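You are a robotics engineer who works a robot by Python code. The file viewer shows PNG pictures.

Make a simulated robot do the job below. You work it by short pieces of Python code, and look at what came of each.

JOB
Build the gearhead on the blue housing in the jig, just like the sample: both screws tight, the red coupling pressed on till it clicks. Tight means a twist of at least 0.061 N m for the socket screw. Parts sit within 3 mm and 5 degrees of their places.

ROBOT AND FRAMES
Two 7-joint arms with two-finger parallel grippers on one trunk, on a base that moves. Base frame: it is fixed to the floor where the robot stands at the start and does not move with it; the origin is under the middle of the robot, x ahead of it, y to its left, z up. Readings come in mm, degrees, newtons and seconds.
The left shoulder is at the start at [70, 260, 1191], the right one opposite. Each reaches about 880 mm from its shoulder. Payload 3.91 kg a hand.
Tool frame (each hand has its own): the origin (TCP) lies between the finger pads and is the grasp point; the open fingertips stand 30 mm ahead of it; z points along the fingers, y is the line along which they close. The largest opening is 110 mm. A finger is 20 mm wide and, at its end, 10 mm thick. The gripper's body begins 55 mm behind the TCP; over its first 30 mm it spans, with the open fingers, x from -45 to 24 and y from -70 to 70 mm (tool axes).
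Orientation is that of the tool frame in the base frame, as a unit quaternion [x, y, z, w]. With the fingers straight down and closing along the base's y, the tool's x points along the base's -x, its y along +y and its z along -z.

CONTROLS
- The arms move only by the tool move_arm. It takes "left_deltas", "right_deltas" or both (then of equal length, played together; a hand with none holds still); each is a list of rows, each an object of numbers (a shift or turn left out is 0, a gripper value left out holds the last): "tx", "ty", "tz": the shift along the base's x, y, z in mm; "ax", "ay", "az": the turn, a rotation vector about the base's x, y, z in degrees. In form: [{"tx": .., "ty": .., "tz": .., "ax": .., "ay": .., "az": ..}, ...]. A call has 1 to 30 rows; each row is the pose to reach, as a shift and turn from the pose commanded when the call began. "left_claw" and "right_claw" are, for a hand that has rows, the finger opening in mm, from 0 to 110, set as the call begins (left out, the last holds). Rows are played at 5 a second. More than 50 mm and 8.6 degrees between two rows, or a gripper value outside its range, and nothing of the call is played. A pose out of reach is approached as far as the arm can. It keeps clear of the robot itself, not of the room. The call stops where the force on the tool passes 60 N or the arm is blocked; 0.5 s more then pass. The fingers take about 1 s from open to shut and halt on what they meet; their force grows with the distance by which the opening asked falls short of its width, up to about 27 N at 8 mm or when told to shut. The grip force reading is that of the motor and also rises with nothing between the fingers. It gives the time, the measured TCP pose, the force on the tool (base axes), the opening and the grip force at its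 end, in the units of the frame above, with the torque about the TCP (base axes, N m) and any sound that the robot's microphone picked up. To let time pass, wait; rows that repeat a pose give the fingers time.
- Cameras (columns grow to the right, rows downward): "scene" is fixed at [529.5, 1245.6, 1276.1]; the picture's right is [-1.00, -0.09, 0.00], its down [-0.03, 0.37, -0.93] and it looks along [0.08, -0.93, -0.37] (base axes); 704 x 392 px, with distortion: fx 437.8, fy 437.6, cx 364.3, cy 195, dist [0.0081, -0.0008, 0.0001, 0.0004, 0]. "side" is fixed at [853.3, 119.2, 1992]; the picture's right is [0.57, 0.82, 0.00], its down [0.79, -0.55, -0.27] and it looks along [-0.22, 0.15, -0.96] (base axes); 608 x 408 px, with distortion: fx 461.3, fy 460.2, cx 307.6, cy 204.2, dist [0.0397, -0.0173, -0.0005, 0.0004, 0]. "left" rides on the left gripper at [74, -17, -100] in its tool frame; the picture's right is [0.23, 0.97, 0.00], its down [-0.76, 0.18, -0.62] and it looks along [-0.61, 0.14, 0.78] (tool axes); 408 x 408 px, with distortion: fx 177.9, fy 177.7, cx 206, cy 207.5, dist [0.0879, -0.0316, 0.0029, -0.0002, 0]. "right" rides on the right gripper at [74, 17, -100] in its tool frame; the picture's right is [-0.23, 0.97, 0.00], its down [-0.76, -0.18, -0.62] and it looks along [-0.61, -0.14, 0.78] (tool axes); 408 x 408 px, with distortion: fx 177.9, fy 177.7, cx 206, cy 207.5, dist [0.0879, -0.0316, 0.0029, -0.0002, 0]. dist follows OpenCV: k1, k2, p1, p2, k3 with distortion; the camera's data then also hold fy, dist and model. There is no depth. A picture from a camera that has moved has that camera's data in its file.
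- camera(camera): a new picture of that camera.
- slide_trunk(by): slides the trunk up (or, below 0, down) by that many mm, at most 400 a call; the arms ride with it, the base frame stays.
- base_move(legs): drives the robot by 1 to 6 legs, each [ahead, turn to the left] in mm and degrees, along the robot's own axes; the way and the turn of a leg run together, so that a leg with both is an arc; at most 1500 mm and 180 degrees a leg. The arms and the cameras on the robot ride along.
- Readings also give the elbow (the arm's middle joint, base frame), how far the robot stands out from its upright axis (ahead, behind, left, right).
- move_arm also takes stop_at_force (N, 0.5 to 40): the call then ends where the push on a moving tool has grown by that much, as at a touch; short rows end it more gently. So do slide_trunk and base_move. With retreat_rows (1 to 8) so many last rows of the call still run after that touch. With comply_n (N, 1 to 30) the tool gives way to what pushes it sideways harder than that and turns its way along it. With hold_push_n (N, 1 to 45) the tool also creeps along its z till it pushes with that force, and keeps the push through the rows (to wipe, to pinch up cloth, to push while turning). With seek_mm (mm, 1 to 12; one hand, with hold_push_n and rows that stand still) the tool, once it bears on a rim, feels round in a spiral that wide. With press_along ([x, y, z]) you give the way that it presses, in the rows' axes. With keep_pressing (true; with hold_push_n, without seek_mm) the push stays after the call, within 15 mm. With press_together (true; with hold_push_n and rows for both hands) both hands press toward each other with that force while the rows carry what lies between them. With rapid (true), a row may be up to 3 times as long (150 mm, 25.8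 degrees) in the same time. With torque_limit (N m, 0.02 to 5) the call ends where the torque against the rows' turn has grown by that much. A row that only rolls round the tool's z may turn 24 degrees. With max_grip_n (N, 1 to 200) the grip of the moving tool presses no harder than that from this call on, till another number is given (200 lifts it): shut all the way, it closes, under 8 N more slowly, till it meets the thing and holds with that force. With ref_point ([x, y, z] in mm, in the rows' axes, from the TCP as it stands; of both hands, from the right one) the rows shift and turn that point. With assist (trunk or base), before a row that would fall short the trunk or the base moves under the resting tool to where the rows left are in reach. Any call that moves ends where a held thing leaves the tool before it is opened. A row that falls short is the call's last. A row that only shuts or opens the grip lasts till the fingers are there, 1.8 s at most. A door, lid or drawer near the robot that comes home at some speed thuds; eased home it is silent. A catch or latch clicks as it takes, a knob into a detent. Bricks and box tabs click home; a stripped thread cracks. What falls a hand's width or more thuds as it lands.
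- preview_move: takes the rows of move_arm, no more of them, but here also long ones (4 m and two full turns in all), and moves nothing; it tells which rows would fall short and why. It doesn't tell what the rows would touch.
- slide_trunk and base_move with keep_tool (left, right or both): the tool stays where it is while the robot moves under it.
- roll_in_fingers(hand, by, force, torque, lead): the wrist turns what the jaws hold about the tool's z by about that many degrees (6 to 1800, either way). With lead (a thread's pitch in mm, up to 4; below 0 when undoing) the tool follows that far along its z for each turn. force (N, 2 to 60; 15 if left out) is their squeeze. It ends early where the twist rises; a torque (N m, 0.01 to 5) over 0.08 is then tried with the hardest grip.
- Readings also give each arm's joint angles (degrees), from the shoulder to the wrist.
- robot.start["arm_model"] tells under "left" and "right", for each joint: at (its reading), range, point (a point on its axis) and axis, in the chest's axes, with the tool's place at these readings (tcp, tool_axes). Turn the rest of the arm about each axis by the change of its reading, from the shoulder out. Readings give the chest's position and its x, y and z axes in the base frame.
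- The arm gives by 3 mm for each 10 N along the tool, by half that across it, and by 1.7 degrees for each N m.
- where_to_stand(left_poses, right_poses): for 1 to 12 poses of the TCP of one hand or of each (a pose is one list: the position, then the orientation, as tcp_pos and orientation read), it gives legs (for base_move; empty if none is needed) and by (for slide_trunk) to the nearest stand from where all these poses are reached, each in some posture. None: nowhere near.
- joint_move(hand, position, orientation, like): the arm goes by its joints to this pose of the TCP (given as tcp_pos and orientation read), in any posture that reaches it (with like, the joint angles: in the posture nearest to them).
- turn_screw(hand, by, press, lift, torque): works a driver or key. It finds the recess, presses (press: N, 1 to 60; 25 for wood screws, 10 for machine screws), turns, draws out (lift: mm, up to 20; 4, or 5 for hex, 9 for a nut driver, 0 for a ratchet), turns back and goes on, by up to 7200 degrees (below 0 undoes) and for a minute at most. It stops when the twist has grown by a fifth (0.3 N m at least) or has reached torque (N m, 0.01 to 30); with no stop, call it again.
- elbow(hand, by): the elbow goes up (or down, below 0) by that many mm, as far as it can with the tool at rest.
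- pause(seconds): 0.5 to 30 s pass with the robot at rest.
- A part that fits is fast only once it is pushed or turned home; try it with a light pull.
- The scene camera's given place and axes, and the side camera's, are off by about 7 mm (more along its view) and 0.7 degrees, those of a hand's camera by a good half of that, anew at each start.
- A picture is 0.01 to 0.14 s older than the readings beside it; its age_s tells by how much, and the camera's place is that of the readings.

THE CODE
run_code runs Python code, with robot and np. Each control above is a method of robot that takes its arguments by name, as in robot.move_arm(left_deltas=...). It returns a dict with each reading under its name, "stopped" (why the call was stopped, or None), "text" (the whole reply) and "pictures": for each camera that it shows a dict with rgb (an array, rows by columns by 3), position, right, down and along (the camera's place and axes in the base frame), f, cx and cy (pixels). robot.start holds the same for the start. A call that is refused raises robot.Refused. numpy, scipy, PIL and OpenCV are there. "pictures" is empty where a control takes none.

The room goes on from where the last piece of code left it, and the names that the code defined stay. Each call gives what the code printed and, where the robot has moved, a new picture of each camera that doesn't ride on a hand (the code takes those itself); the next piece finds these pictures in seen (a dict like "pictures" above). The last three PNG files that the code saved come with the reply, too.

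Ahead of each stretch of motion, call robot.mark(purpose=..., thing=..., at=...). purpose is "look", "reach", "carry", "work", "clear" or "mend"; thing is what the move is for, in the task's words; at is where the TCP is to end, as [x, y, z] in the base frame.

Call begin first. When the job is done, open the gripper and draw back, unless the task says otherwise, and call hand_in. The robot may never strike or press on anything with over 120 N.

Request:
begin()

```text
The code runs in /workdir/runs/start0.
time: 0.0
left_tcp_pos: [436.4, 458.9, 1207.1]
left_orientation: [0.001, 1.0, 0.0, 0.0]
left_ft_force: [0.2, 0.5, -0.5]
left_wrist_torque: [-0.02, 0.01, -0.02]
left_grip_width: 110.0
left_gripper_force: 0.0
left_joint angles: [-16.4, 141.2, 21.2, 101.4, -73.8, 46.4, 126.0]
left_elbow: [182.9, 489.1, 1471.5]
right_tcp_pos: [317.0, -13.5, 1230.0]
right_orientation: [0.0, 1.0, 0.001, -0.001]
right_ft_force: [0.3, 0.0, -0.2]
right_wrist_torque: [0.01, -0.01, -0.02]
right_grip_width: 110.0
right_gripper_force: 0.1
right_joint angles: [136.1, 5.3, -77.9, 113.2, -82.3, 47.9, -153.4]
right_elbow: [327.6, -264.9, 1468.9]
trunk travel left (down, up): [-701.0, 239.0]
robot x, y, heading: [1.7, 2.0, -0.1]
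stands out: [490.0, 284.0, 570.0, 335.0]
chest position: [-0.5, 0.7, 1189.7]
chest axes: [[1.0, 0.0, -0.0001], [0.0, 1.0, -0.0002], [0.0001, 0.0002, 1.0]]
at 0 s; pictures: scene, side
```

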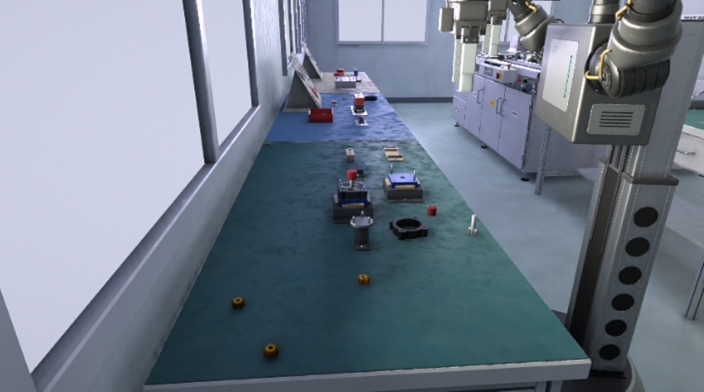

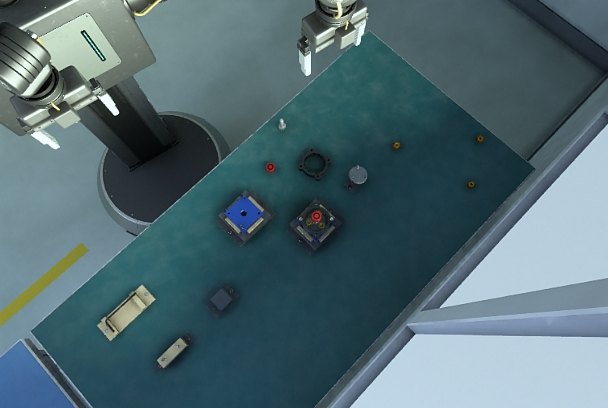

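```python
from PIL import Image
import cv2
print(robot.start.keys())
print(robot.start['arm_model'])
P={}
for c in ['scene','side','left','right']:
    r=robot.camera(camera=c)
    P[c]=r['pictures'][c]
    print(c,{k:v for k,v in P[c].items() if k!='rgb'})
def save(p,name,box=None,s=3):
    im=Image.fromarray(p['rgb'] if isinstance(p,dict) else p)
    if box: im=im.crop(box)
    im=im.resize((int(im.width*s),int(im.height*s)),Image.BICUBIC)
    im.save(name)
save(P['side'],'a.png',(200,100,400,270),6)
save(P['scene'],'b.png',(310,130,490,290),6)
save(P['left'],'c.png',None,2.5)
```

```text
dict_keys(['stopped', 'text', 'time', 'left_tcp_pos', 'left_orientation', 'left_ft_force', 'left_wrist_torque', 'left_grip_width', 'left_gripper_force', 'left_joint angles', 'left_elbow', 'right_tcp_pos', 'right_orientation', 'right_ft_force', 'right_wrist_torque', 'right_grip_width', 'right_gripper_force', 'right_joint angles', 'right_elbow', 'trunk travel left (down, up)', 'robot x, y, heading', 'stands out', 'chest position', 'chest axes', 'pictures', 'arm_model'])
{'left': {'at': [-16.39, 141.2, 21.2, 101.38, -73.81, 46.37, 125.96], 'range': [[-66.0, 170.0], [-23.0, 147.0], [-147.0, 147.0], [2.0, 144.0], [-84.0, 84.0], [-115.0, 115.0], [-172.0, 172.0]], 'point': [[69.8, 187.6, 0.1], [69.8, 259.9, 0.1], [94.8, 331.1, 85.0], [182.7, 488.3, 281.7], [403.3, 412.8, 259.5], [436.2, 458.3, 206.0], [436.2, 458.3, 151.0]], 'axis': [[0.0, -1.0, -0.0002], [0.9594, 0.0001, -0.2821], [-0.2198, -0.6265, -0.7478], [0.1821, 0.7267, -0.6624], [-0.4046, -0.5586, -0.724], [-0.8098, 0.5866, -0.0001], [-0.0003, -0.0003, 1.0]], 'slides': [False, False, False, False, False, False, False], 'tcp': [436.3, 458.3, 16.0], 'tool_axes': [[-1.0, -0.0007, -0.0003], [-0.0007, 1.0, 0.0003], [0.0003, 0.0003, -1.0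]]}, 'right': {'at': [136.11, 5.27, -77.88, 113.2, -82.3, 47.93, -153.39], 'range': [[-66.0, 170.0], [-23.0, 147.0], [-147.0, 147.0], [2.0, 144.0], [-84.0, 84.0], [-115.0, 115.0], [-172.0, 172.0]], 'point': [[69.8, -188.0, 0.0], [69.8, -260.4, 0.0], [148.2, -270.8, 81.5], [328.3, -265.0, 278.1], [264.7, -39.6, 280.4], [316.2, -13.9, 228.5], [316.2, -13.9, 173.5]], 'axis': [[0.0, -1.0, -0.0002], [0.7207, 0.0001, -0.6932], [0.6903, -0.092, 0.7177], [-0.718, -0.2093, 0.6638], [0.5993, 0.299, 0.7425], [-0.4469, 0.8946, 0.0004], [0.0002, 0.0006, -1.0]], 'slides': [False, False, False, False, False, False, False], 'tcp': [316.3, -13.8, 38.5], 'tool_axes': [[-1.0, 0.0012, -0.0002], [0.0012, 1.0, 0.0006], [0.0002, 0.0006, -1.0]]}}
scene {'position': array([ 529.5, 1245.6, 1276.1]), 'right': array([-0.9961, -0.0877,  0.    ]), 'down': array([-0.0322,  0.3661, -0.93  ]), 'along': array([ 0.0816, -0.9264, -0.3675]), 'f': 437.8, 'cx': 364.3, 'cy': 195.0, 'fy': 437.6, 'dist': array([ 0.0081, -0.0008,  0.0001,  0.0004,  0.    ]), 'model': 'radial', 'age_s': 0.085}
side {'position': array([ 853.3,  119.2, 1992. ]), 'right': array([0.5673, 0.8235, 0.    ]), 'down': array([ 0.7929, -0.5462, -0.2701]), 'along': array([-0.2224,  0.1532, -0.9628]), 'f': 461.3, 'cx': 307.6, 'cy': 204.2, 'fy': 460.2, 'dist': array([ 0.0397, -0.0173, -0.0005,  0.0004,  0.    ]), 'model': 'radial', 'age_s': 0.052}
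left {'position': array([ 362.9,  440.6, 1307. ]), 'right': array([-2.280e-01,  9.737e-01, -6.000e-04]), 'down': array([0.7597, 0.1783, 0.6255]), 'along': array([ 0.6091,  0.1422, -0.7803]), 'f': 177.9, 'cx': 206.0, 'cy': 207.5, 'fy': 177.7, 'dist': array([ 0.0879, -0.0316,  0.0029, -0.0002,  0.    ]), 'model': 'radial', 'age_s': 0.024}
right {'position': array([ 243. ,    2.4, 1330.4]), 'right': array([0.2276, 0.9738, 0.0012]), 'down': array([ 0.7624, -0.1789,  0.622 ]), 'along': array([ 0.6058, -0.1407, -0.7831]), 'f': 177.9, 'cx': 206.0, 'cy': 207.5, 'fy': 177.7, 'dist': array([ 0.0879, -0.0316,  0.0029, -0.0002,  0.    ]), 'model': 'radial', 'age_s': 0.029}
at 0 s; pictures: a.png, b.png, c.png
```

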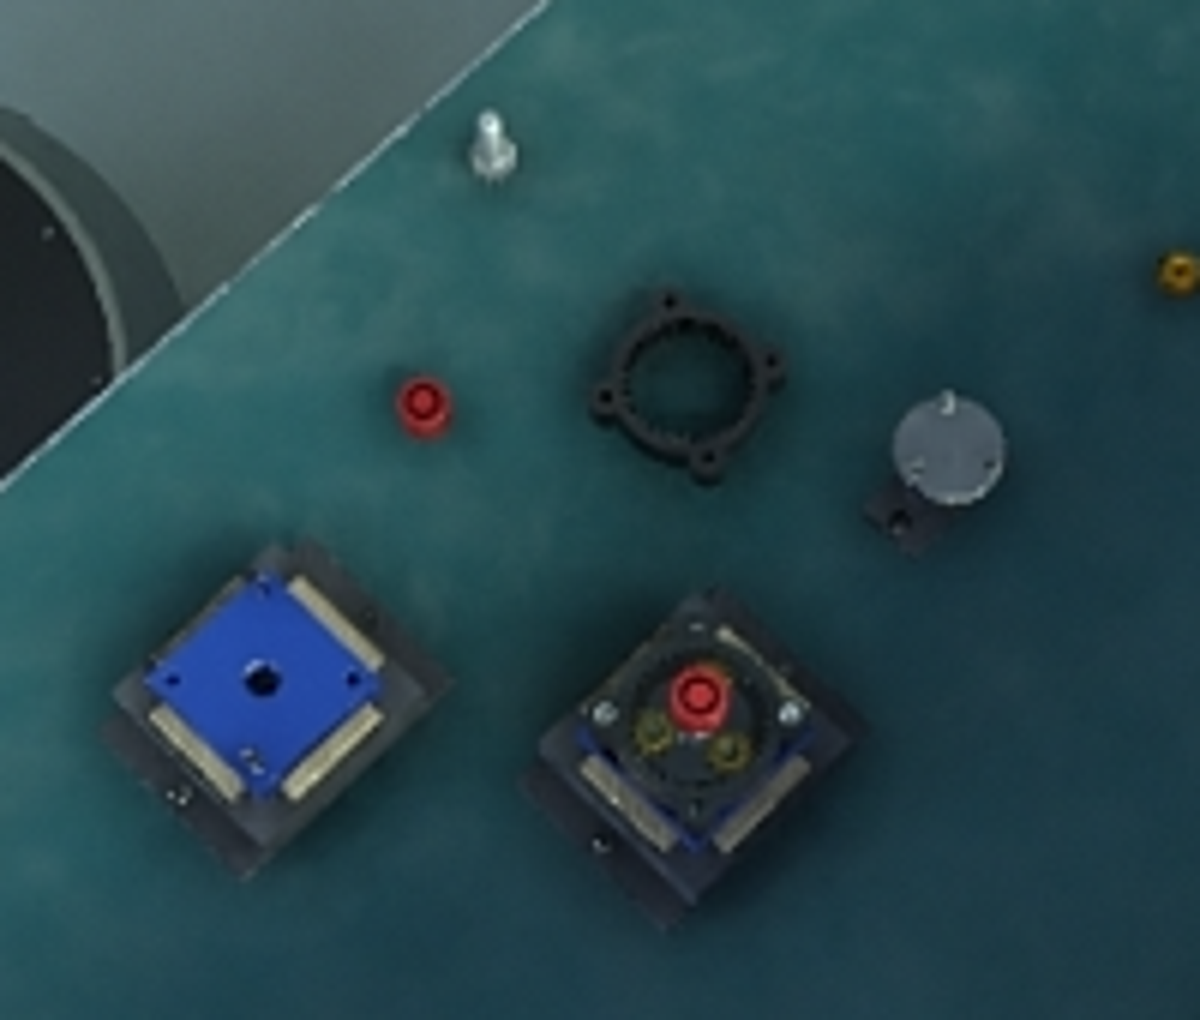

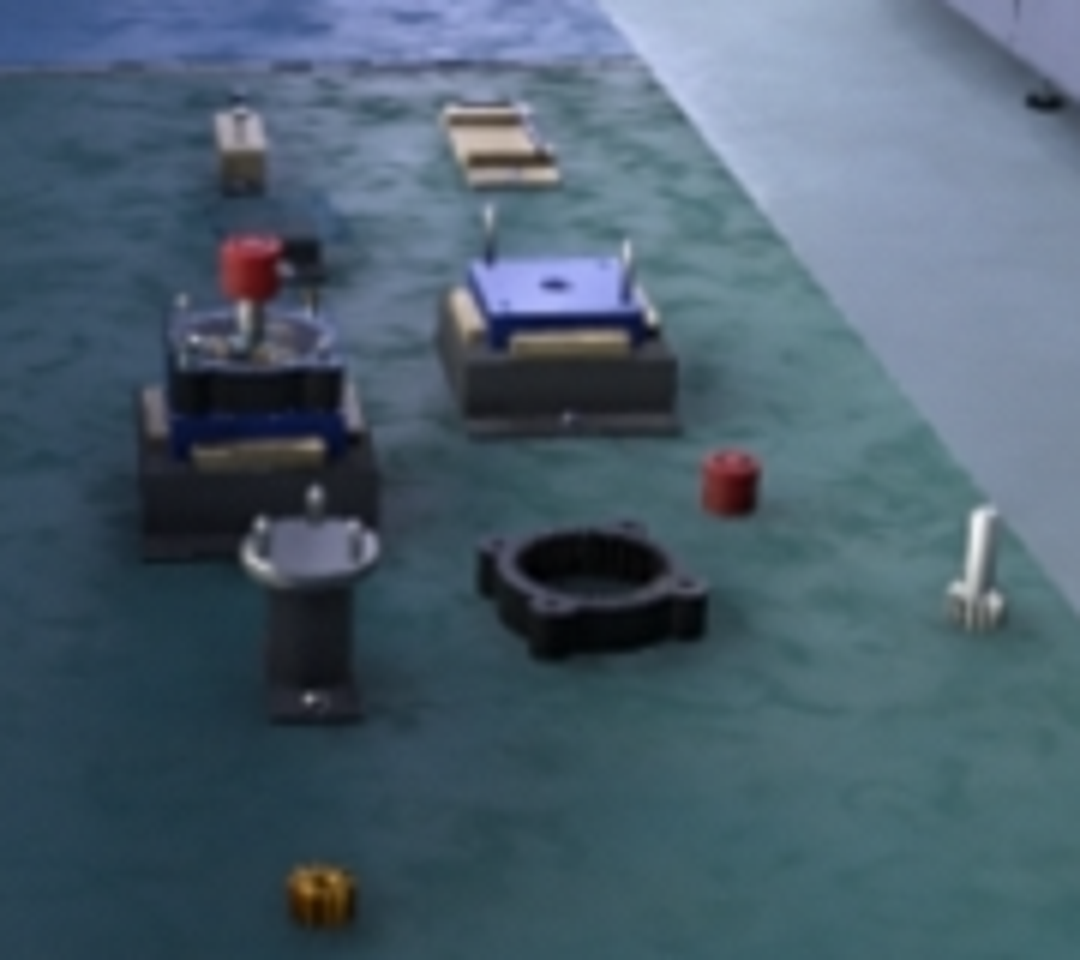

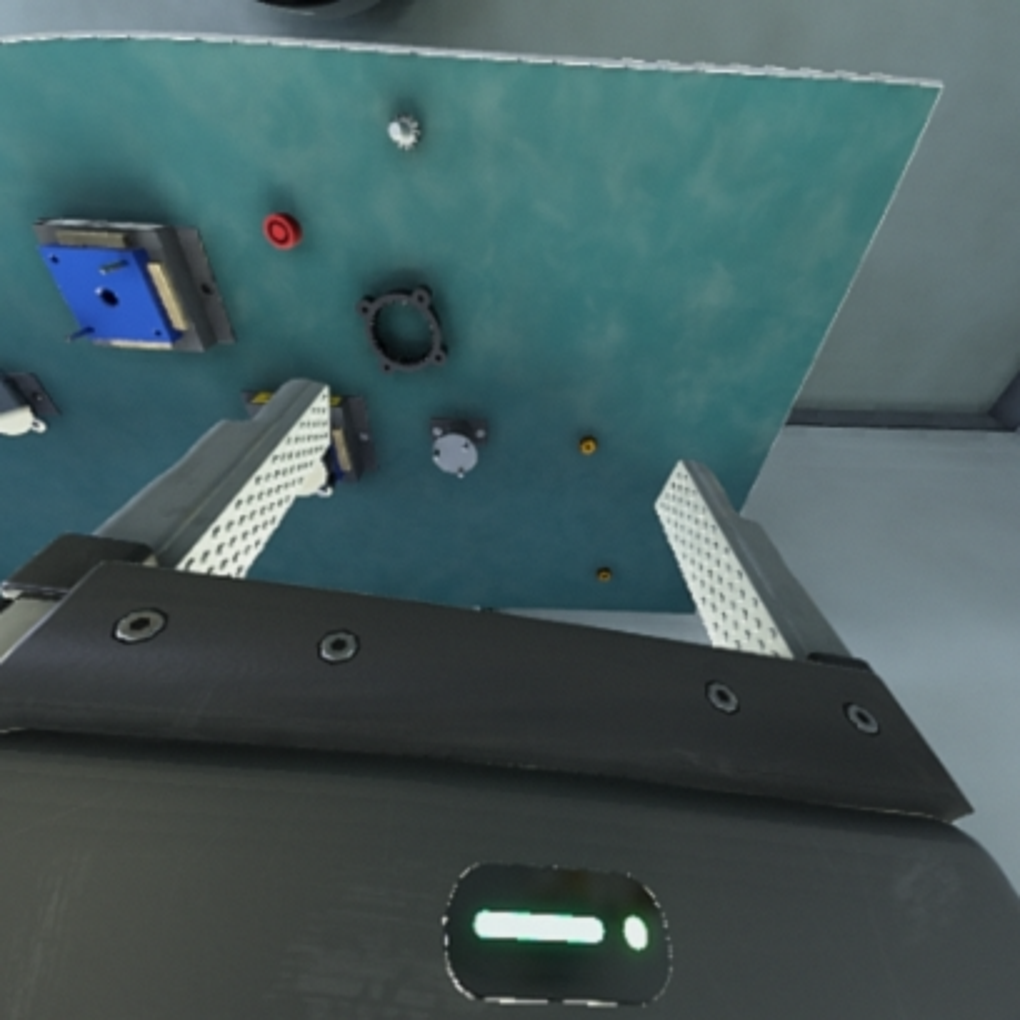

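```python
save(P['side'],'a.png',(85,265,255,385),7)
save(P['right'],'b.png',None,2.5)
save(P['right'],'c.png',(40,40,340,220),4)
```

```text
at 0 s; pictures: a.png, b.png, c.png
```

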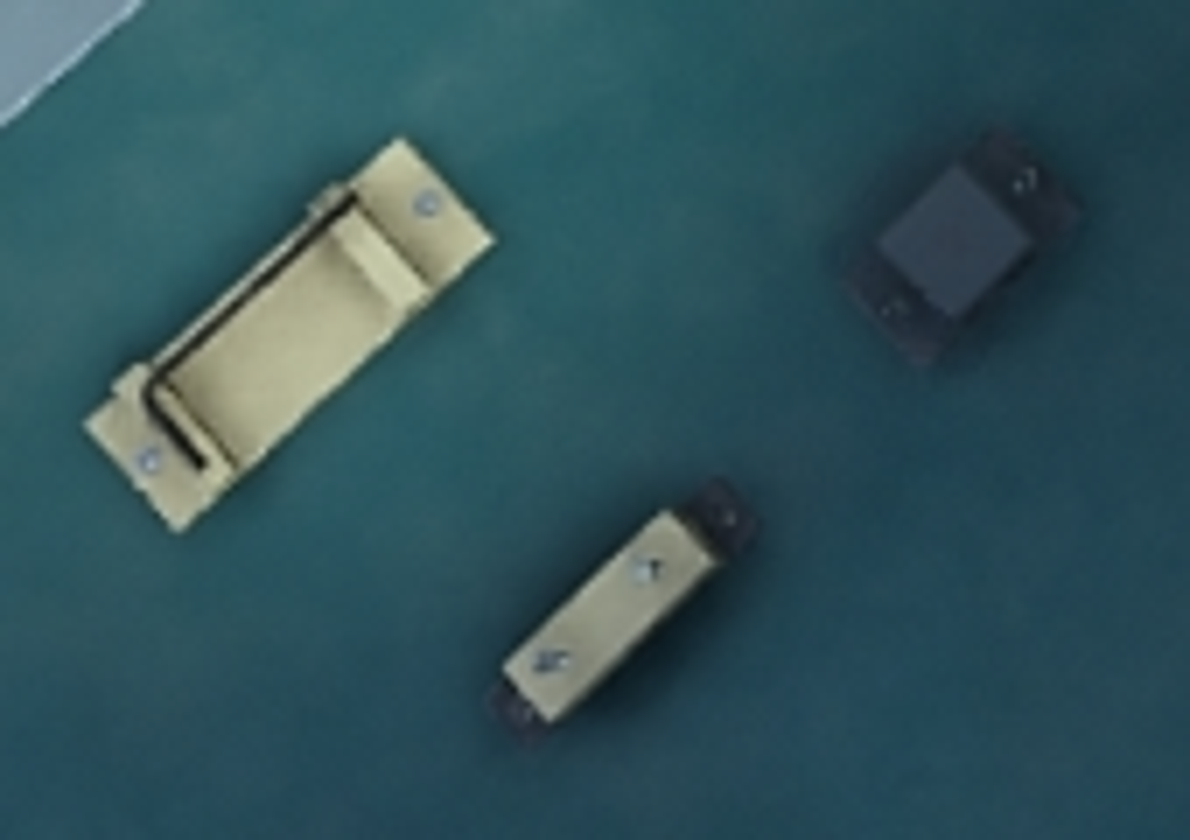

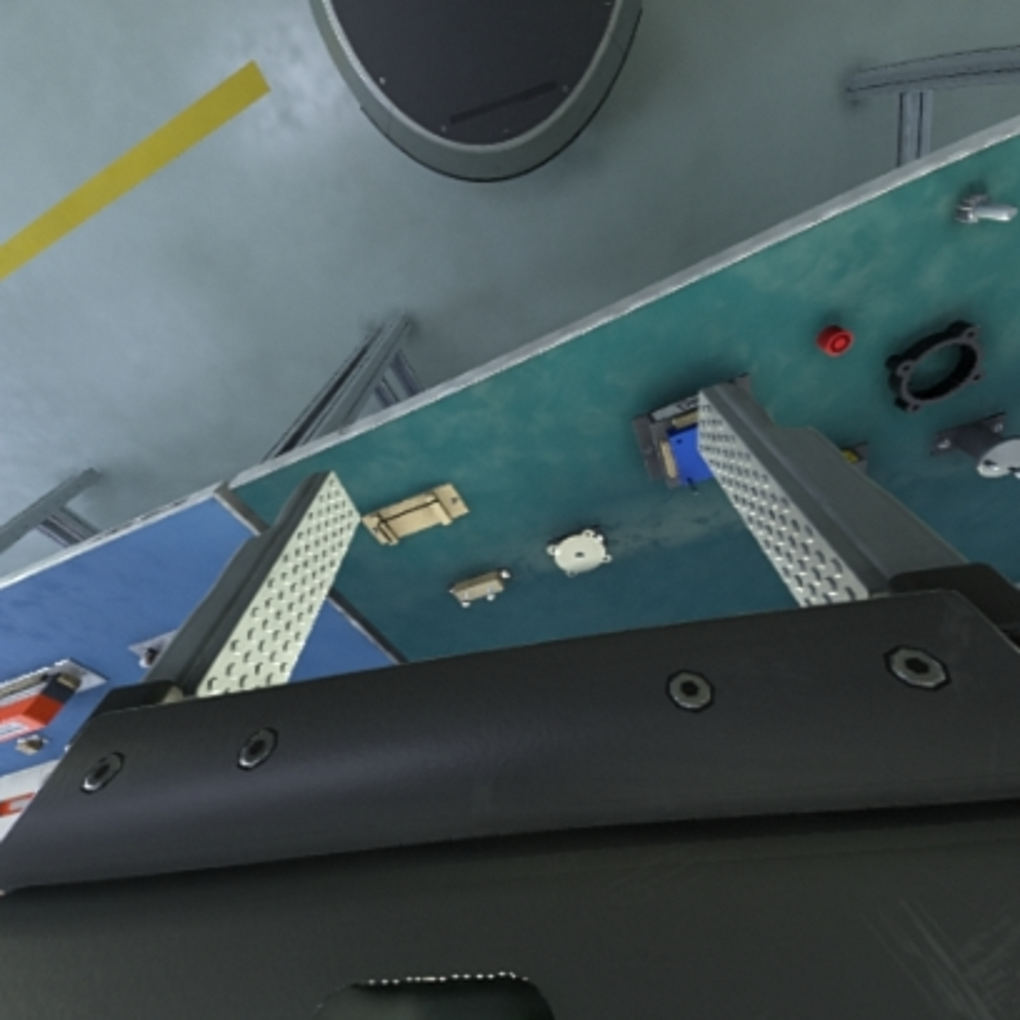

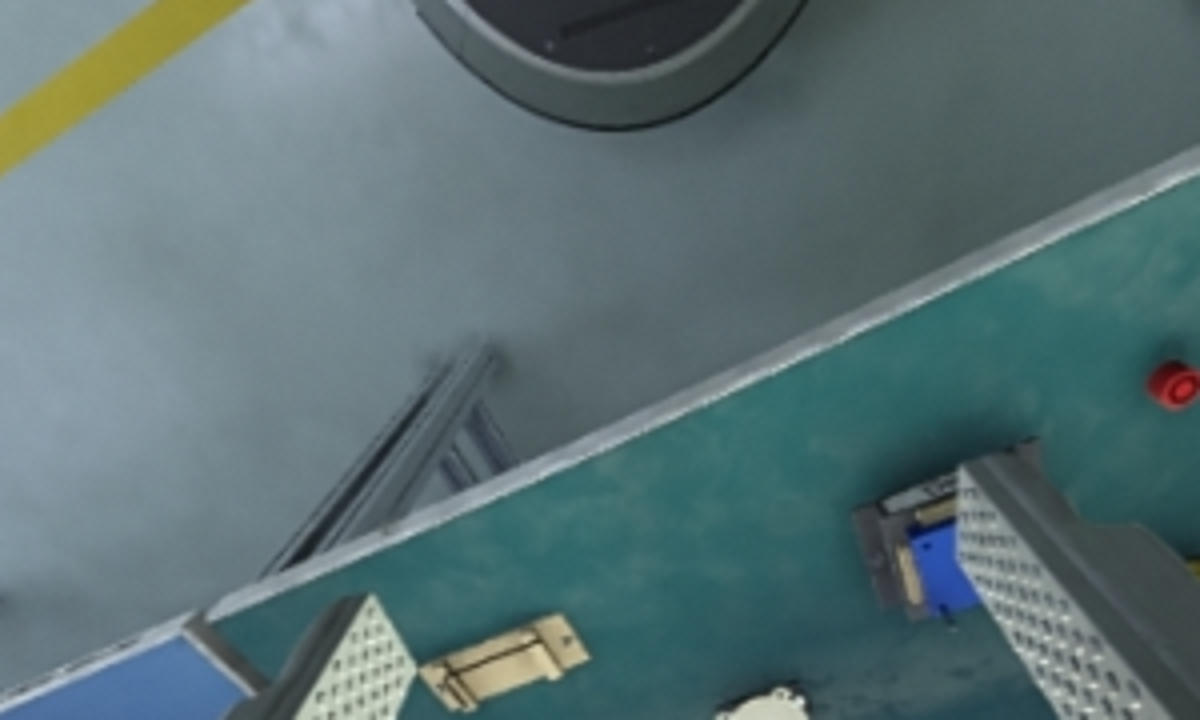

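```python
from scipy.spatial.transform import Rotation as Rot
from scipy.optimize import least_squares
np.set_printoptions(precision=2,suppress=True,linewidth=150)
def Kof(p): return np.array([[p['f'],0,p['cx']],[0,p['fy'],p['cy']],[0,0,1.]])
def Rof(p): return np.array([p['right'],p['down'],p['along']])
def ray(p,uv):
    n=cv2.undistortPointsIter(np.array([[uv]],float),Kof(p),np.array(p['dist']),None,None,(3,100,1e-9))[0,0]
    d=Rof(p).T@np.array([n[0],n[1],1]); return np.array(p['position']),d/np.linalg.norm(d)
def proj(p,X):
    X=np.atleast_2d(np.array(X,float)); c=(X-p['position'])@Rof(p).T
    return cv2.projectPoints(c,np.zeros(3),np.zeros(3),Kof(p),np.array(p['dist']))[0][:,0]
def onz(p,uv,z):
    o,d=ray(p,uv); return o+d*(z-o[2])/d[2]
def tri(*obs):
    A=np.zeros((3,3));b=np.zeros(3);rs=[]
    for p,uv in obs:
        o,d=ray(p,uv);M=np.eye(3)-np.outer(d,d);A+=M;b+=M@o;rs.append((o,M))
    X=np.linalg.solve(A,b); return X,np.array([np.linalg.norm(M@(X-o)) for o,M in rs])
def U(x,y,box=(0,0),s=1): return ((x+.5)/s-.5+box[0],(y+.5)/s-.5+box[1])
sd=lambda x,y:(P['side'],U(x,y,(200,100),6))
sc=lambda x,y:(P['scene'],U(x,y,(310,130),6))
lf=lambda x,y:(P['left'],U(x,y,(0,0),2.5))
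rt=lambda x,y:(P['right'],U(x,y,(0,0),2.5))
sd2=lambda x,y:(P['side'],U(x,y,(85,265),7))
print('housing',tri(sd(262,680),sc(555,285),lf(107,297)))
print('coupling top',tri(sd(423,401),sc(731,461),lf(279,232),rt(840,342)))
print('sun top',tri(sd(490,122),sc(985,512),lf(399,131),rt(1012,214)))
print('carrier',tri(sd(949,449),sc(310,545),lf(455,453)))
print('ring top',tri(sd(688,380),sc(591,562),lf(404,331)))
print('sample top',tri(sd(700,695),sc(251,245)))
print('planet1',tri(sd(1180,271),sc(322,880),lf(588,446)))
print('planet2',tri((P['side'],(479.5,139)),(P['scene'],(270.5,347))))
print('planet3',tri((P['side'],(471,184)),(P['scene'],(237.5,299.5)),lf(604,575)))
print('cover',tri(sd2(955,240),rt(579,553)))
print('screwA',tri(sd2(648,570),rt(504,575)))
print('screwB',tri(sd2(552,660),rt(464,604)))
print('key bend',tri(sd2(148,390),rt(380,517)))
def avg(c,n=8):
    ps=[robot.camera(camera=c)['pictures'][c] for i in range(n)]
    p=dict(ps[-1]); p['rgb']=np.mean([q['rgb'].astype(float) for q in ps],0).round().astype(np.uint8)
    print('noise',np.std([q['rgb'].astype(float) for q in ps],0).mean())
    return p
A=avg('side');B=avg('scene')
def gam(im,g=0.6): return (255*(im/255.)**g).astype(np.uint8)
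save(gam(A['rgb']),'a.png',(280,140,380,260),9)
save(gam(B['rgb']),'b.png',(325,140,435,255),9)
```

```text
housing (array([528.45, 147.79, 898.79]), array([3.34, 4.34, 5.76]))
coupling top (array([455.18, 273.58, 871.12]), array([1.92, 4.06, 6.54, 2.9 ]))
sun top (array([371.12, 366.49, 893.27]), array([1.42, 3.57, 5.76, 4.44]))
carrier (array([607.86, 436.51, 900.25]), array([3.64, 1.39, 3.86]))
ring top (array([510.48, 371.82, 867.39]), array([3.91, 1.02, 4.26]))
sample top (array([645.79, 285.11, 955.1 ]), array([1.66, 1.66]))
planet1 (array([590.  , 581.44, 858.58]), array([3.38, 0.41, 3.46]))
planet2 (array([701.16, 774.3 , 859.35]), array([0.38, 0.38]))
planet3 (array([784.92, 671.6 , 859.48]), array([3.6 , 0.74, 3.68]))
cover (array([671.58,  -6.1 , 876.41]), array([1.38, 1.38]))
screwA (array([ 704.1 , -134.05,  864.46]), array([11.48, 11.48]))
screwB (array([ 713.56, -180.73,  896.95]), array([3.63, 3.63]))
key bend (array([ 557.69, -254.08,  865.17]), array([0.32, 0.32]))
noise 0.6897364728784612
noise 0.6904229139726692
at 0 s; pictures: a.png, b.png
```

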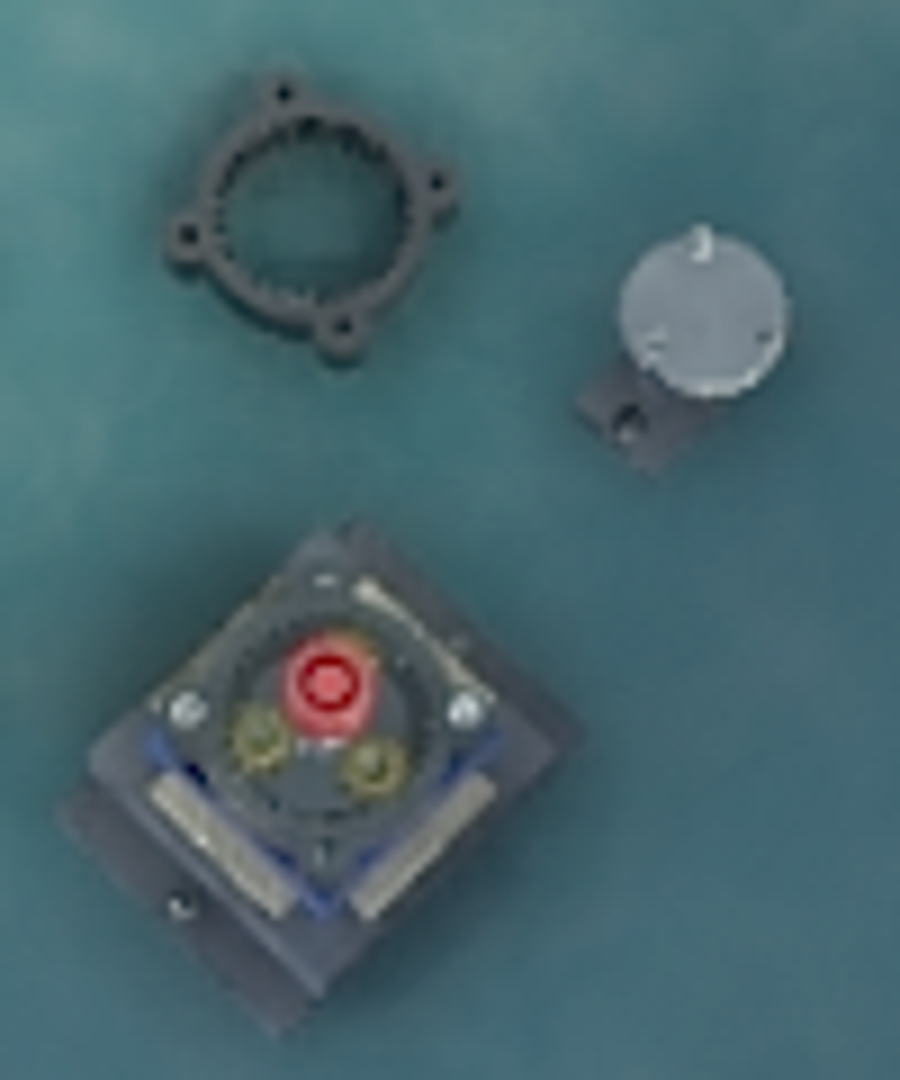

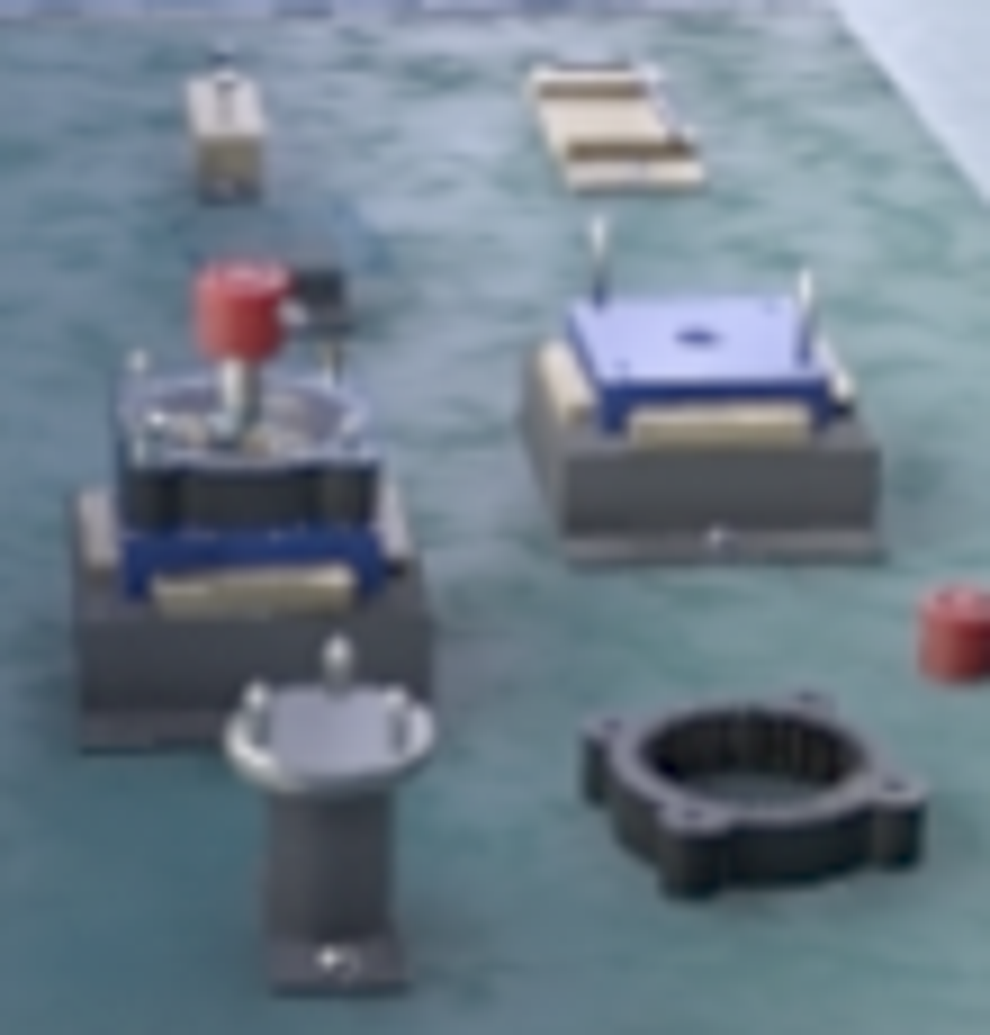

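```python
for uv in [(369,32),(31,331),(533,169)]: print(onz(P['side'],uv,848))
def qdown(yaw): # yaw of hand about base z from the default down pose
    return (Rot.from_euler('z',yaw,degrees=True)*Rot.from_quat([0,1,0,0]))
def pose(p,yaw): return list(map(float,p))+list(map(float,qdown(yaw).as_quat()))
L=[pose((701,774,881),30),pose((785,672,881),30),pose((528,148,930),0),pose((371,366,900),0),pose((608,436,925),0),pose((455,274,885),0)]
Rr=[pose((713,-180,920),0),pose((671,-6,905),0),pose((528,148,945),0),pose((557,-220,890),90)]
print(robot.where_to_stand(left_poses=L,right_poses=Rr)['text'])
print(robot.where_to_stand(left_poses=L)['text'])
print(robot.where_to_stand(left_poses=L[2:],right_poses=Rr)['text'])
print(robot.where_to_stand(left_poses=L[:1])['text'])
print(robot.where_to_stand(left_poses=L[1:2])['text'])
save(gam(P['scene']['rgb'],.8),'a.png',None,2)
save(gam(P['side']['rgb'],.8),'b.png',None,2)
```

```text
[266.71 736.25 848.  ]
[ 475.26 -414.05  848.  ]
[843.9  839.39 848.  ]
legs: [[0.0, 26.6], [335.4, 0.0], [0.0, -41.6]]
by: 200.0
legs: [[0.0, 31.0], [437.3, 0.0], [0.0, -31.0]]
by: 200.0
legs: [[75.0, 0.0], [0.0, 15.0]]
by: 0.0
legs: [[0.0, 45.0], [318.2, 0.0], [0.0, -45.0]]
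by: 0.0
legs: [[0.0, 14.0], [309.2, 0.0], [0.0, -14.0]]
by: 0.0
at 0 s; pictures: scene, side, a.png, b.png
```

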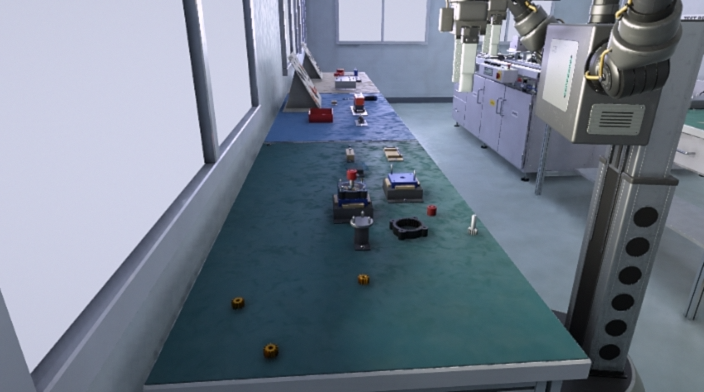

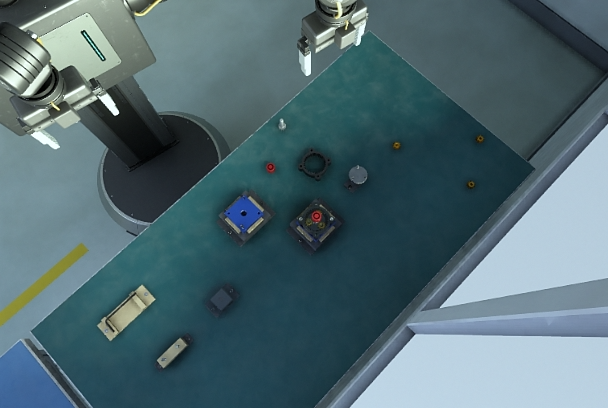

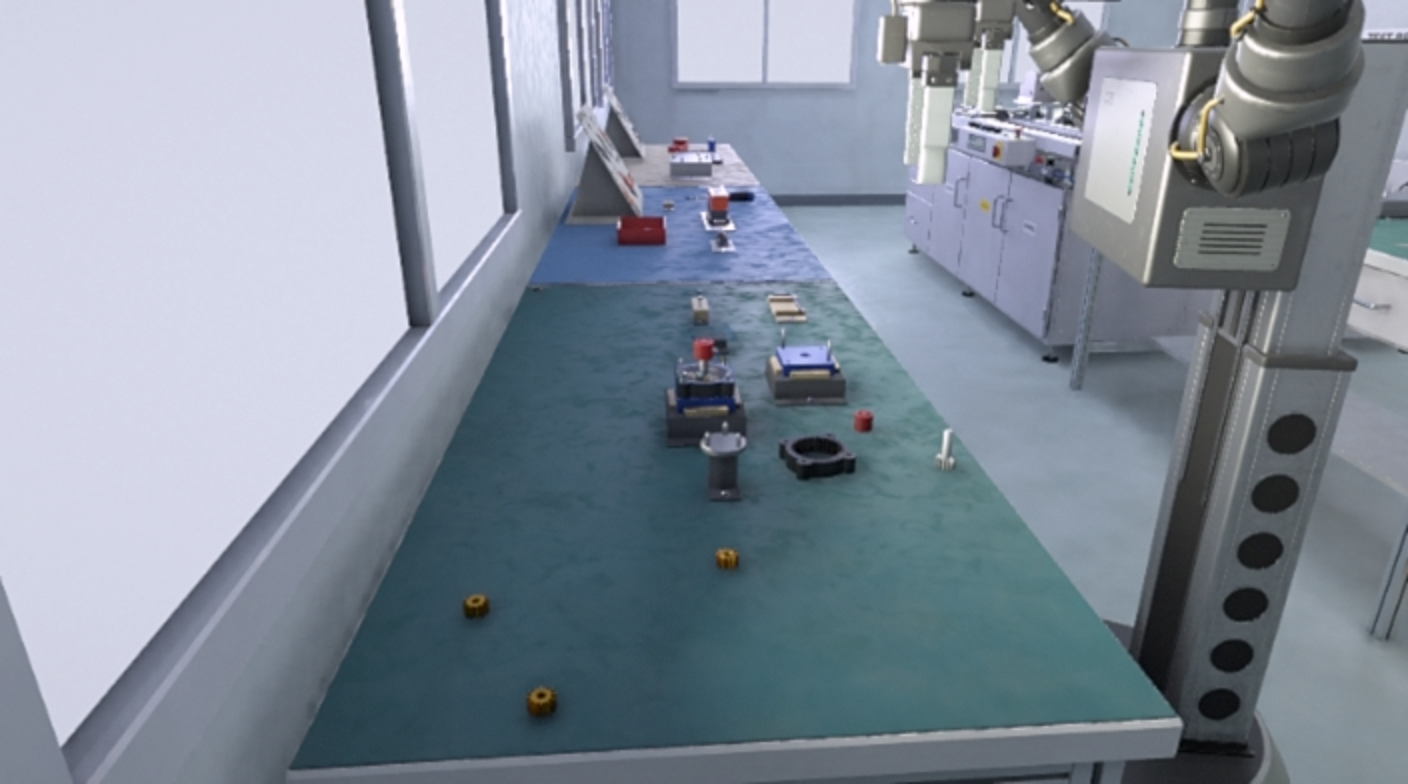

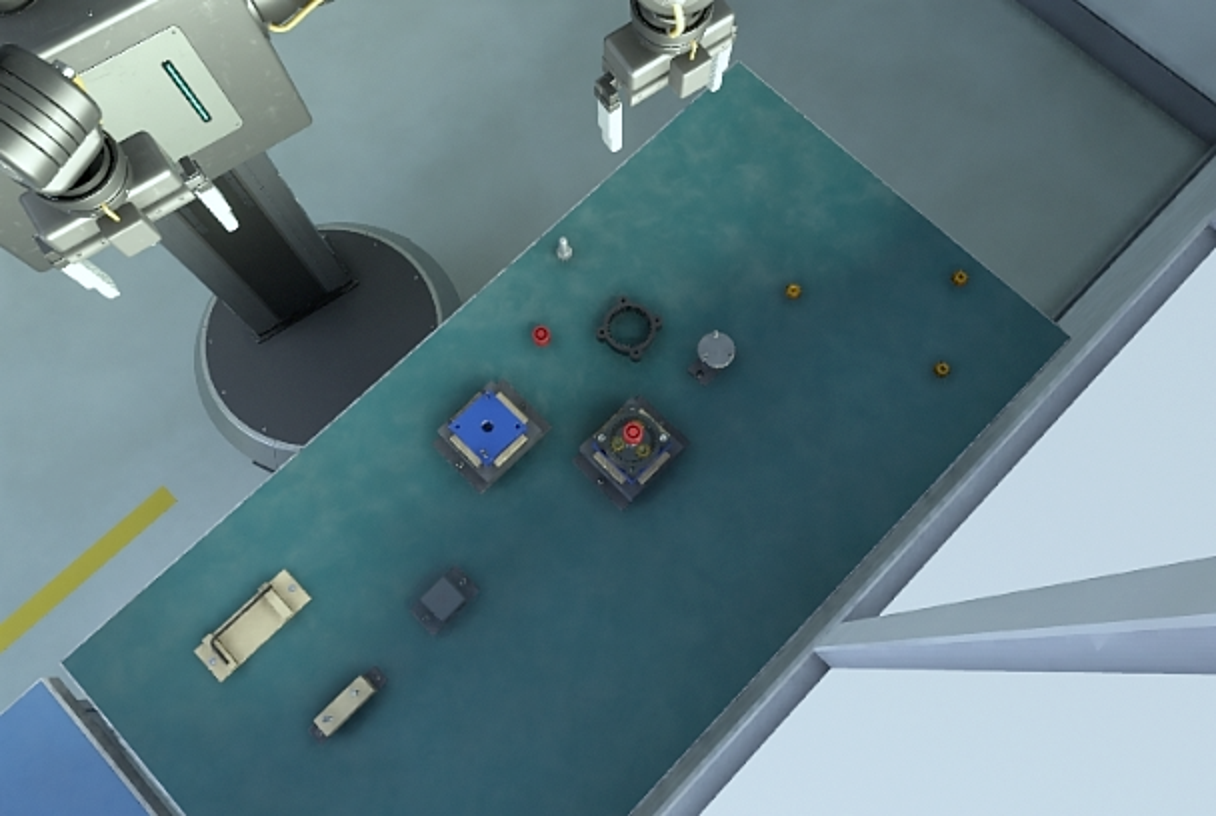

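```python
AM=robot.start['arm_model']
def rv(a,t):
    a=np.array(a,float);a/=np.linalg.norm(a);K=np.array([[0,-a[2],a[1]],[a[2],0,-a[0]],[-a[1],a[0],0]])
    return np.eye(3)+np.sin(t)*K+(1-np.cos(t))*K@K
def fk(h,q,full=False):
    m=AM[h];R=np.eye(3);t=np.zeros(3);pts=[];axs=[]
    for i in range(7):
        p=np.array(m['point'][i]);Ri=rv(m['axis'][i],np.radians(q[i]-m['at'][i]))
        pts.append(R@p+t);axs.append(R@np.array(m['axis'][i]))
        t=t+R@(p-Ri@p);R=R@Ri
    T=R@np.array(m['tcp'])+t;RR=R@np.array(m['tool_axes']).T
    return (T,RR,pts,axs) if full else (T,RR)
def ik(h,p,R,q0,margin=4,it=80):
    rg=np.array(AM[h]['range']);lo=rg[:,0]+margin;hi=rg[:,1]-margin
    q=np.clip(np.array(q0,float),lo,hi)
    for k in range(it):
        T,RR,pts,axs=fk(h,q,True)
        e=np.r_[p-T,300*Rot.from_matrix(R@RR.T).as_rotvec()]
        if np.linalg.norm(e)<0.3: break
        J=np.array([np.r_[np.cross(a,T-pp),300*a] for a,pp in zip(axs,pts)]).T
        for _ in range(3):
            dq=np.degrees(J.T@np.linalg.solve(J@J.T+100*np.eye(6),e))
            bad=((q<=lo)&(dq<0))|((q>=hi)&(dq>0))
            if not bad.any(): break
            J[:,bad]=0
        dq*=min(1,15/max(1e-9,np.abs(dq).max()));q=np.clip(q+dq,lo,hi)
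    return q,np.linalg.norm(e)
def inchest(p,R,st):
    Rb=rv([0,0,1],np.radians(st[2]));return Rb.T@(np.array(p,float)-[st[0],st[1],st[3]]),Rb.T@R
for h in AM:
    pt=np.array(AM[h]['point']);print(np.linalg.norm(pt[3]-pt[1]),np.linalg.norm(pt[5]-pt[3]))
T=[('left','p2',(701,774,881)),('left','p3',(785,672,881)),('left','p1',(590,581,881)),('left','hous',(528,148,940)),('left','sun',(371,366,900)),('left','carr',(608,436,925)),('left','ring',(510,372,880)),('left','coup',(455,274,885)),
('right','scr',(713,-180,920)),('right','cov',(671,-6,905)),('right','hous',(528,148,945)),('right','key',(557,-220,890))]
import time
for st in [(220,110,10,1190),(260,110,0,1190),(230,140,10,1150),(270,50,10,1150)]:
    print(st);t0=time.time()
    for h,n,p in T:
        o=[]
        for yaw in (-90,-45,0,45,90):
            q,e=ik(h,*inchest(p,qdown(yaw).as_matrix(),st),AM[h]['at']);o.append(round(e))
            if yaw==0:qq=q
        print(' ',h,n,o,qq.round())
```

```text
379.7519321873162 266.256906013722
379.71439266901643 256.2377411701875
(220, 110, 10, 1190)
  left p2 [34, 34, 34, 34, 133] [-62. 143.   3.  75. -21.  34. 124.]
  left p3 [76, 76, 76, 77, 195] [-62. 143.  22.  81. -35.  25. 127.]
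  left p1 [0, 0, 0, 49, 200] [-59. 135.  27. 115. -46.   4. 140.]
  left hous [212, 249, 222, 305, 477] [-62. 143.  56. 140. -39.   3. 168.]
  left sun [144, 144, 145, 177, 256] [-62. 143.  33. 140. -41.   2. 168.]
  left carr [22, 22, 22, 140, 276] [-62. 143.  49. 126. -56.   4. 163.]
  left ring [70, 70, 70, 153, 251] [-62. 143.  39. 140. -44.  -6. 168.]
  left coup [153, 153, 154, 218, 303] [-62. 143.  42. 140. -39.   1. 168.]
  right scr [0, 0, 76, 186, 291] [ 106.   48. -114.  135.  -80.   -6. -168.]
  right cov [0, 0, 0, 105, 210] [  96.   30. -103.  125.  -78.   -1. -166.]
  right hous [0, 0, 0, 6, 148] [ 103.   -4.  -98.  131.  -75.    4. -126.]
  right key [37, 37, 80, 176, 269] [ 111.   44. -143.  140.  -61.  -12. -168.]
(260, 110, 0, 1190)
  left p2 [0, 0, 0, 0, 69] [-56. 119.  12.  78. -47.  25. 106.]
  left p3 [0, 0, 0, 5, 141] [-62. 135.  13.  80. -36.  28. 126.]
  left p1 [0, 0, 0, 39, 162] [-43. 112.  14. 129. -56.  -5. 138.]
  left hous [186, 205, 211, 299, 483] [-62. 143.  44. 140. -33.   0. 168.]
  left sun [192, 192, 193, 203, 266] [-62. 143.  -0. 140. -15.  -6. 153.]
  left carr [6, 6, 11, 141, 247] [-48. 143.  19. 140. -37.  -5. 168.]
  left ring [87, 87, 88, 146, 128] [-62. 143.  22. 140. -33. -10. 168.]
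  left coup [169, 169, 172, 227, 138] [-62. 143.  27. 140. -30.  -2. 168.]
  right scr [0, 0, 71, 182, 301] [ 103.   36. -110.  134.  -80.   -5. -168.]
  right cov [0, 0, 0, 105, 236] [  97.   17. -104.  122.  -77.   -1. -166.]
  right hous [0, 0, 0, 12, 178] [ 105.  -15.  -97.  127.  -72.    5. -128.]
  right key [37, 37, 72, 180, 266] [ 111.   30. -143.  140.  -54.  -12. -168.]
(230, 140, 10, 1150)
  left p2 [0, 0, 0, 0, 111] [-62. 143.  12.  73. -36.  37. 119.]
  left p3 [52, 52, 52, 53, 178] [-62. 143.  30.  82. -45.  25. 125.]
  left p1 [0, 0, 0, 68, 206] [-53. 136.  29. 122. -49.   5. 146.]
  left hous [225, 248, 242, 331, 493] [-62. 143.  61. 140. -40.   6. 168.]
  left sun [168, 168, 169, 215, 304] [-62. 143.  40. 140. -44.   8. 168.]
  left carr [23, 23, 24, 156, 296] [-62. 143.  59. 129. -63.   9. 168.]
  left ring [80, 80, 86, 181, 360] [-62. 143.  46. 140. -47.  -1. 168.]
  left coup [166, 166, 172, 247, 335] [-62. 143.  48. 140. -41.   5. 168.]
  right scr [0, 0, 82, 207, 366] [ 116.   52. -118.  140.  -80.   -0. -168.]
  right cov [0, 0, 0, 113, 230] [ 102.   35. -102.  131.  -79.    4. -164.]
  right hous [0, 0, 0, 0, 144] [ 108.    0.  -92.  139.  -75.   10. -120.]
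  right key [47, 47, 109, 212, 303] [ 119.   47. -143.  140.  -64.   -3. -168.]
(270, 50, 10, 1150)
  left p2 [4, 4, 4, 4, 72] [-62. 142.  -8.  65. -14.  46. 122.]
  left p3 [28, 28, 28, 28, 132] [-62. 143.  17.  73. -38.  34. 119.]
  left p1 [0, 0, 0, 9, 146] [-45. 123.  19. 118. -53.   7. 129.]
  left hous [164, 164, 183, 280, 459] [-62. 143.  59. 140. -46.   9. 168.]
  left sun [166, 166, 166, 172, 218] [-54. 143.   4. 140. -24.  -0. 148.]
  left carr [0, 0, 0, 108, 238] [-48. 140.  34. 133. -51.   7. 160.]
  left ring [58, 58, 58, 130, 237] [-61. 143.  37. 140. -48.  -3. 168.]
  left coup [137, 137, 139, 198, 264] [-62. 143.  41. 140. -44.   4. 168.]
  right scr [0, 0, 19, 156, 282] [ 108.   47. -107.  138.  -80.    5. -168.]
  right cov [0, 0, 0, 64, 199] [ 101.   18.  -99.  131.  -79.    4. -148.]
  right hous [0, 0, 0, 0, 127] [ 111.  -15.  -92.  125.  -72.   12. -119.]
  right key [99, 100, 106, 179, 251] [ 118.   38. -143.  140.  -53.    0. -168.]
at 0 s; pictures: none, as the robot has not moved
```

```python
# sample-based map: wrist point (joint 6) positions with tool pointing down
def batch_rv(a,t):
    a=np.array(a,float);a/=np.linalg.norm(a);K=np.array([[0,-a[2],a[1]],[a[2],0,-a[0]],[-a[1],a[0],0]])
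    return np.eye(3)+np.sin(t)[:,None,None]*K+(1-np.cos(t))[:,None,None]*(K@K)
def samp(h,N=1500000,mg=7):
    m=AM[h];rg=np.array(m['range']);q=np.random.uniform(rg[:,0]+mg,rg[:,1]-mg,(N,7))
    R=np.tile(np.eye(3),(N,1,1));t=np.zeros((N,3))
    def step(i):
        nonlocal R,t
        p=np.array(m['point'][i]);Ri=batch_rv(m['axis'][i],np.radians(q[:,i]-m['at'][i]))
        t=t+np.einsum('nij,nj->ni',R,p-Ri@p);R=R@Ri
    for i in range(4): step(i)
    el=R@np.array(m['point'][3])+t
    a5=R@np.array(m['axis'][4]);a6=R@np.array(m['axis'][5]);b=np.cross(a5,a6)
    th=np.degrees(np.arctan2(-a6[:,2],b[:,2]))+m['at'][4];q[:,4]=(th+90)%180-90
    step(4)
    a6=R@np.array(m['axis'][5]);z=R@np.array(m['tool_axes'][2]);b=np.cross(a6,z)
    q[:,5]=(np.degrees(np.arctan2(-b[:,2],-z[:,2]))+m['at'][5]+180)%360-180
    step(5);q[:,6]=0;step(6)
    Tp=R@np.array(m['tcp'])+t;x=R@np.array(m['tool_axes'][0]);yaw0=np.degrees(np.arctan2(-x[:,1],-x[:,0]))
    ok=(np.abs(q[:,4])<84-mg)&(np.abs(q[:,5])<115-mg)&(Tp[:,0]>100)
    return q[ok],Tp[ok],yaw0[ok],el[ok]
S={h:samp(h) for h in AM}
from PIL import ImageDraw
im=Image.new('RGB',(1600,1200),'white');d=ImageDraw.Draw(im)
for r,(h,f) in enumerate([('left',lambda q:q[:,1]>95),('left',lambda q:q[:,1]<85),('right',lambda q:q[:,1]<85)]):
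    q,Tp,y0,el=S[h]
    for c,z in enumerate([-200,-300,-400,-500]):
        k=f(q)&(np.abs(Tp[:,2]-z)<15)&(el[:,2]>z+150)
        if r==0:k&=q[:,0]<30
        ox,oy=c*400+200,r*400+380;sg=1 if h=='left' else -1
        for p in Tp[k][:6000]: d.point((ox-(p[1]-260*sg)*.35,oy-p[0]*.35),fill='red')
        for g in range(0,900,100): d.line((ox-190,oy-g*.35,ox+190,oy-g*.35),fill='gray');d.text((ox-190,oy-g*.35),str(g),fill='black')
        for g in range(-200,800,100): d.line((ox-(g-260)*sg*.35,oy,ox-(g-260)*sg*.35,oy-290),fill='gray');d.text((ox-(g-260)*sg*.35-8,oy-302),str(g*sg),fill='black')
        d.text((ox,oy-330),f'{h} {r} z{z}',fill='black')
im.save('a.png')
```

```text
at 0 s; pictures: a.png
```

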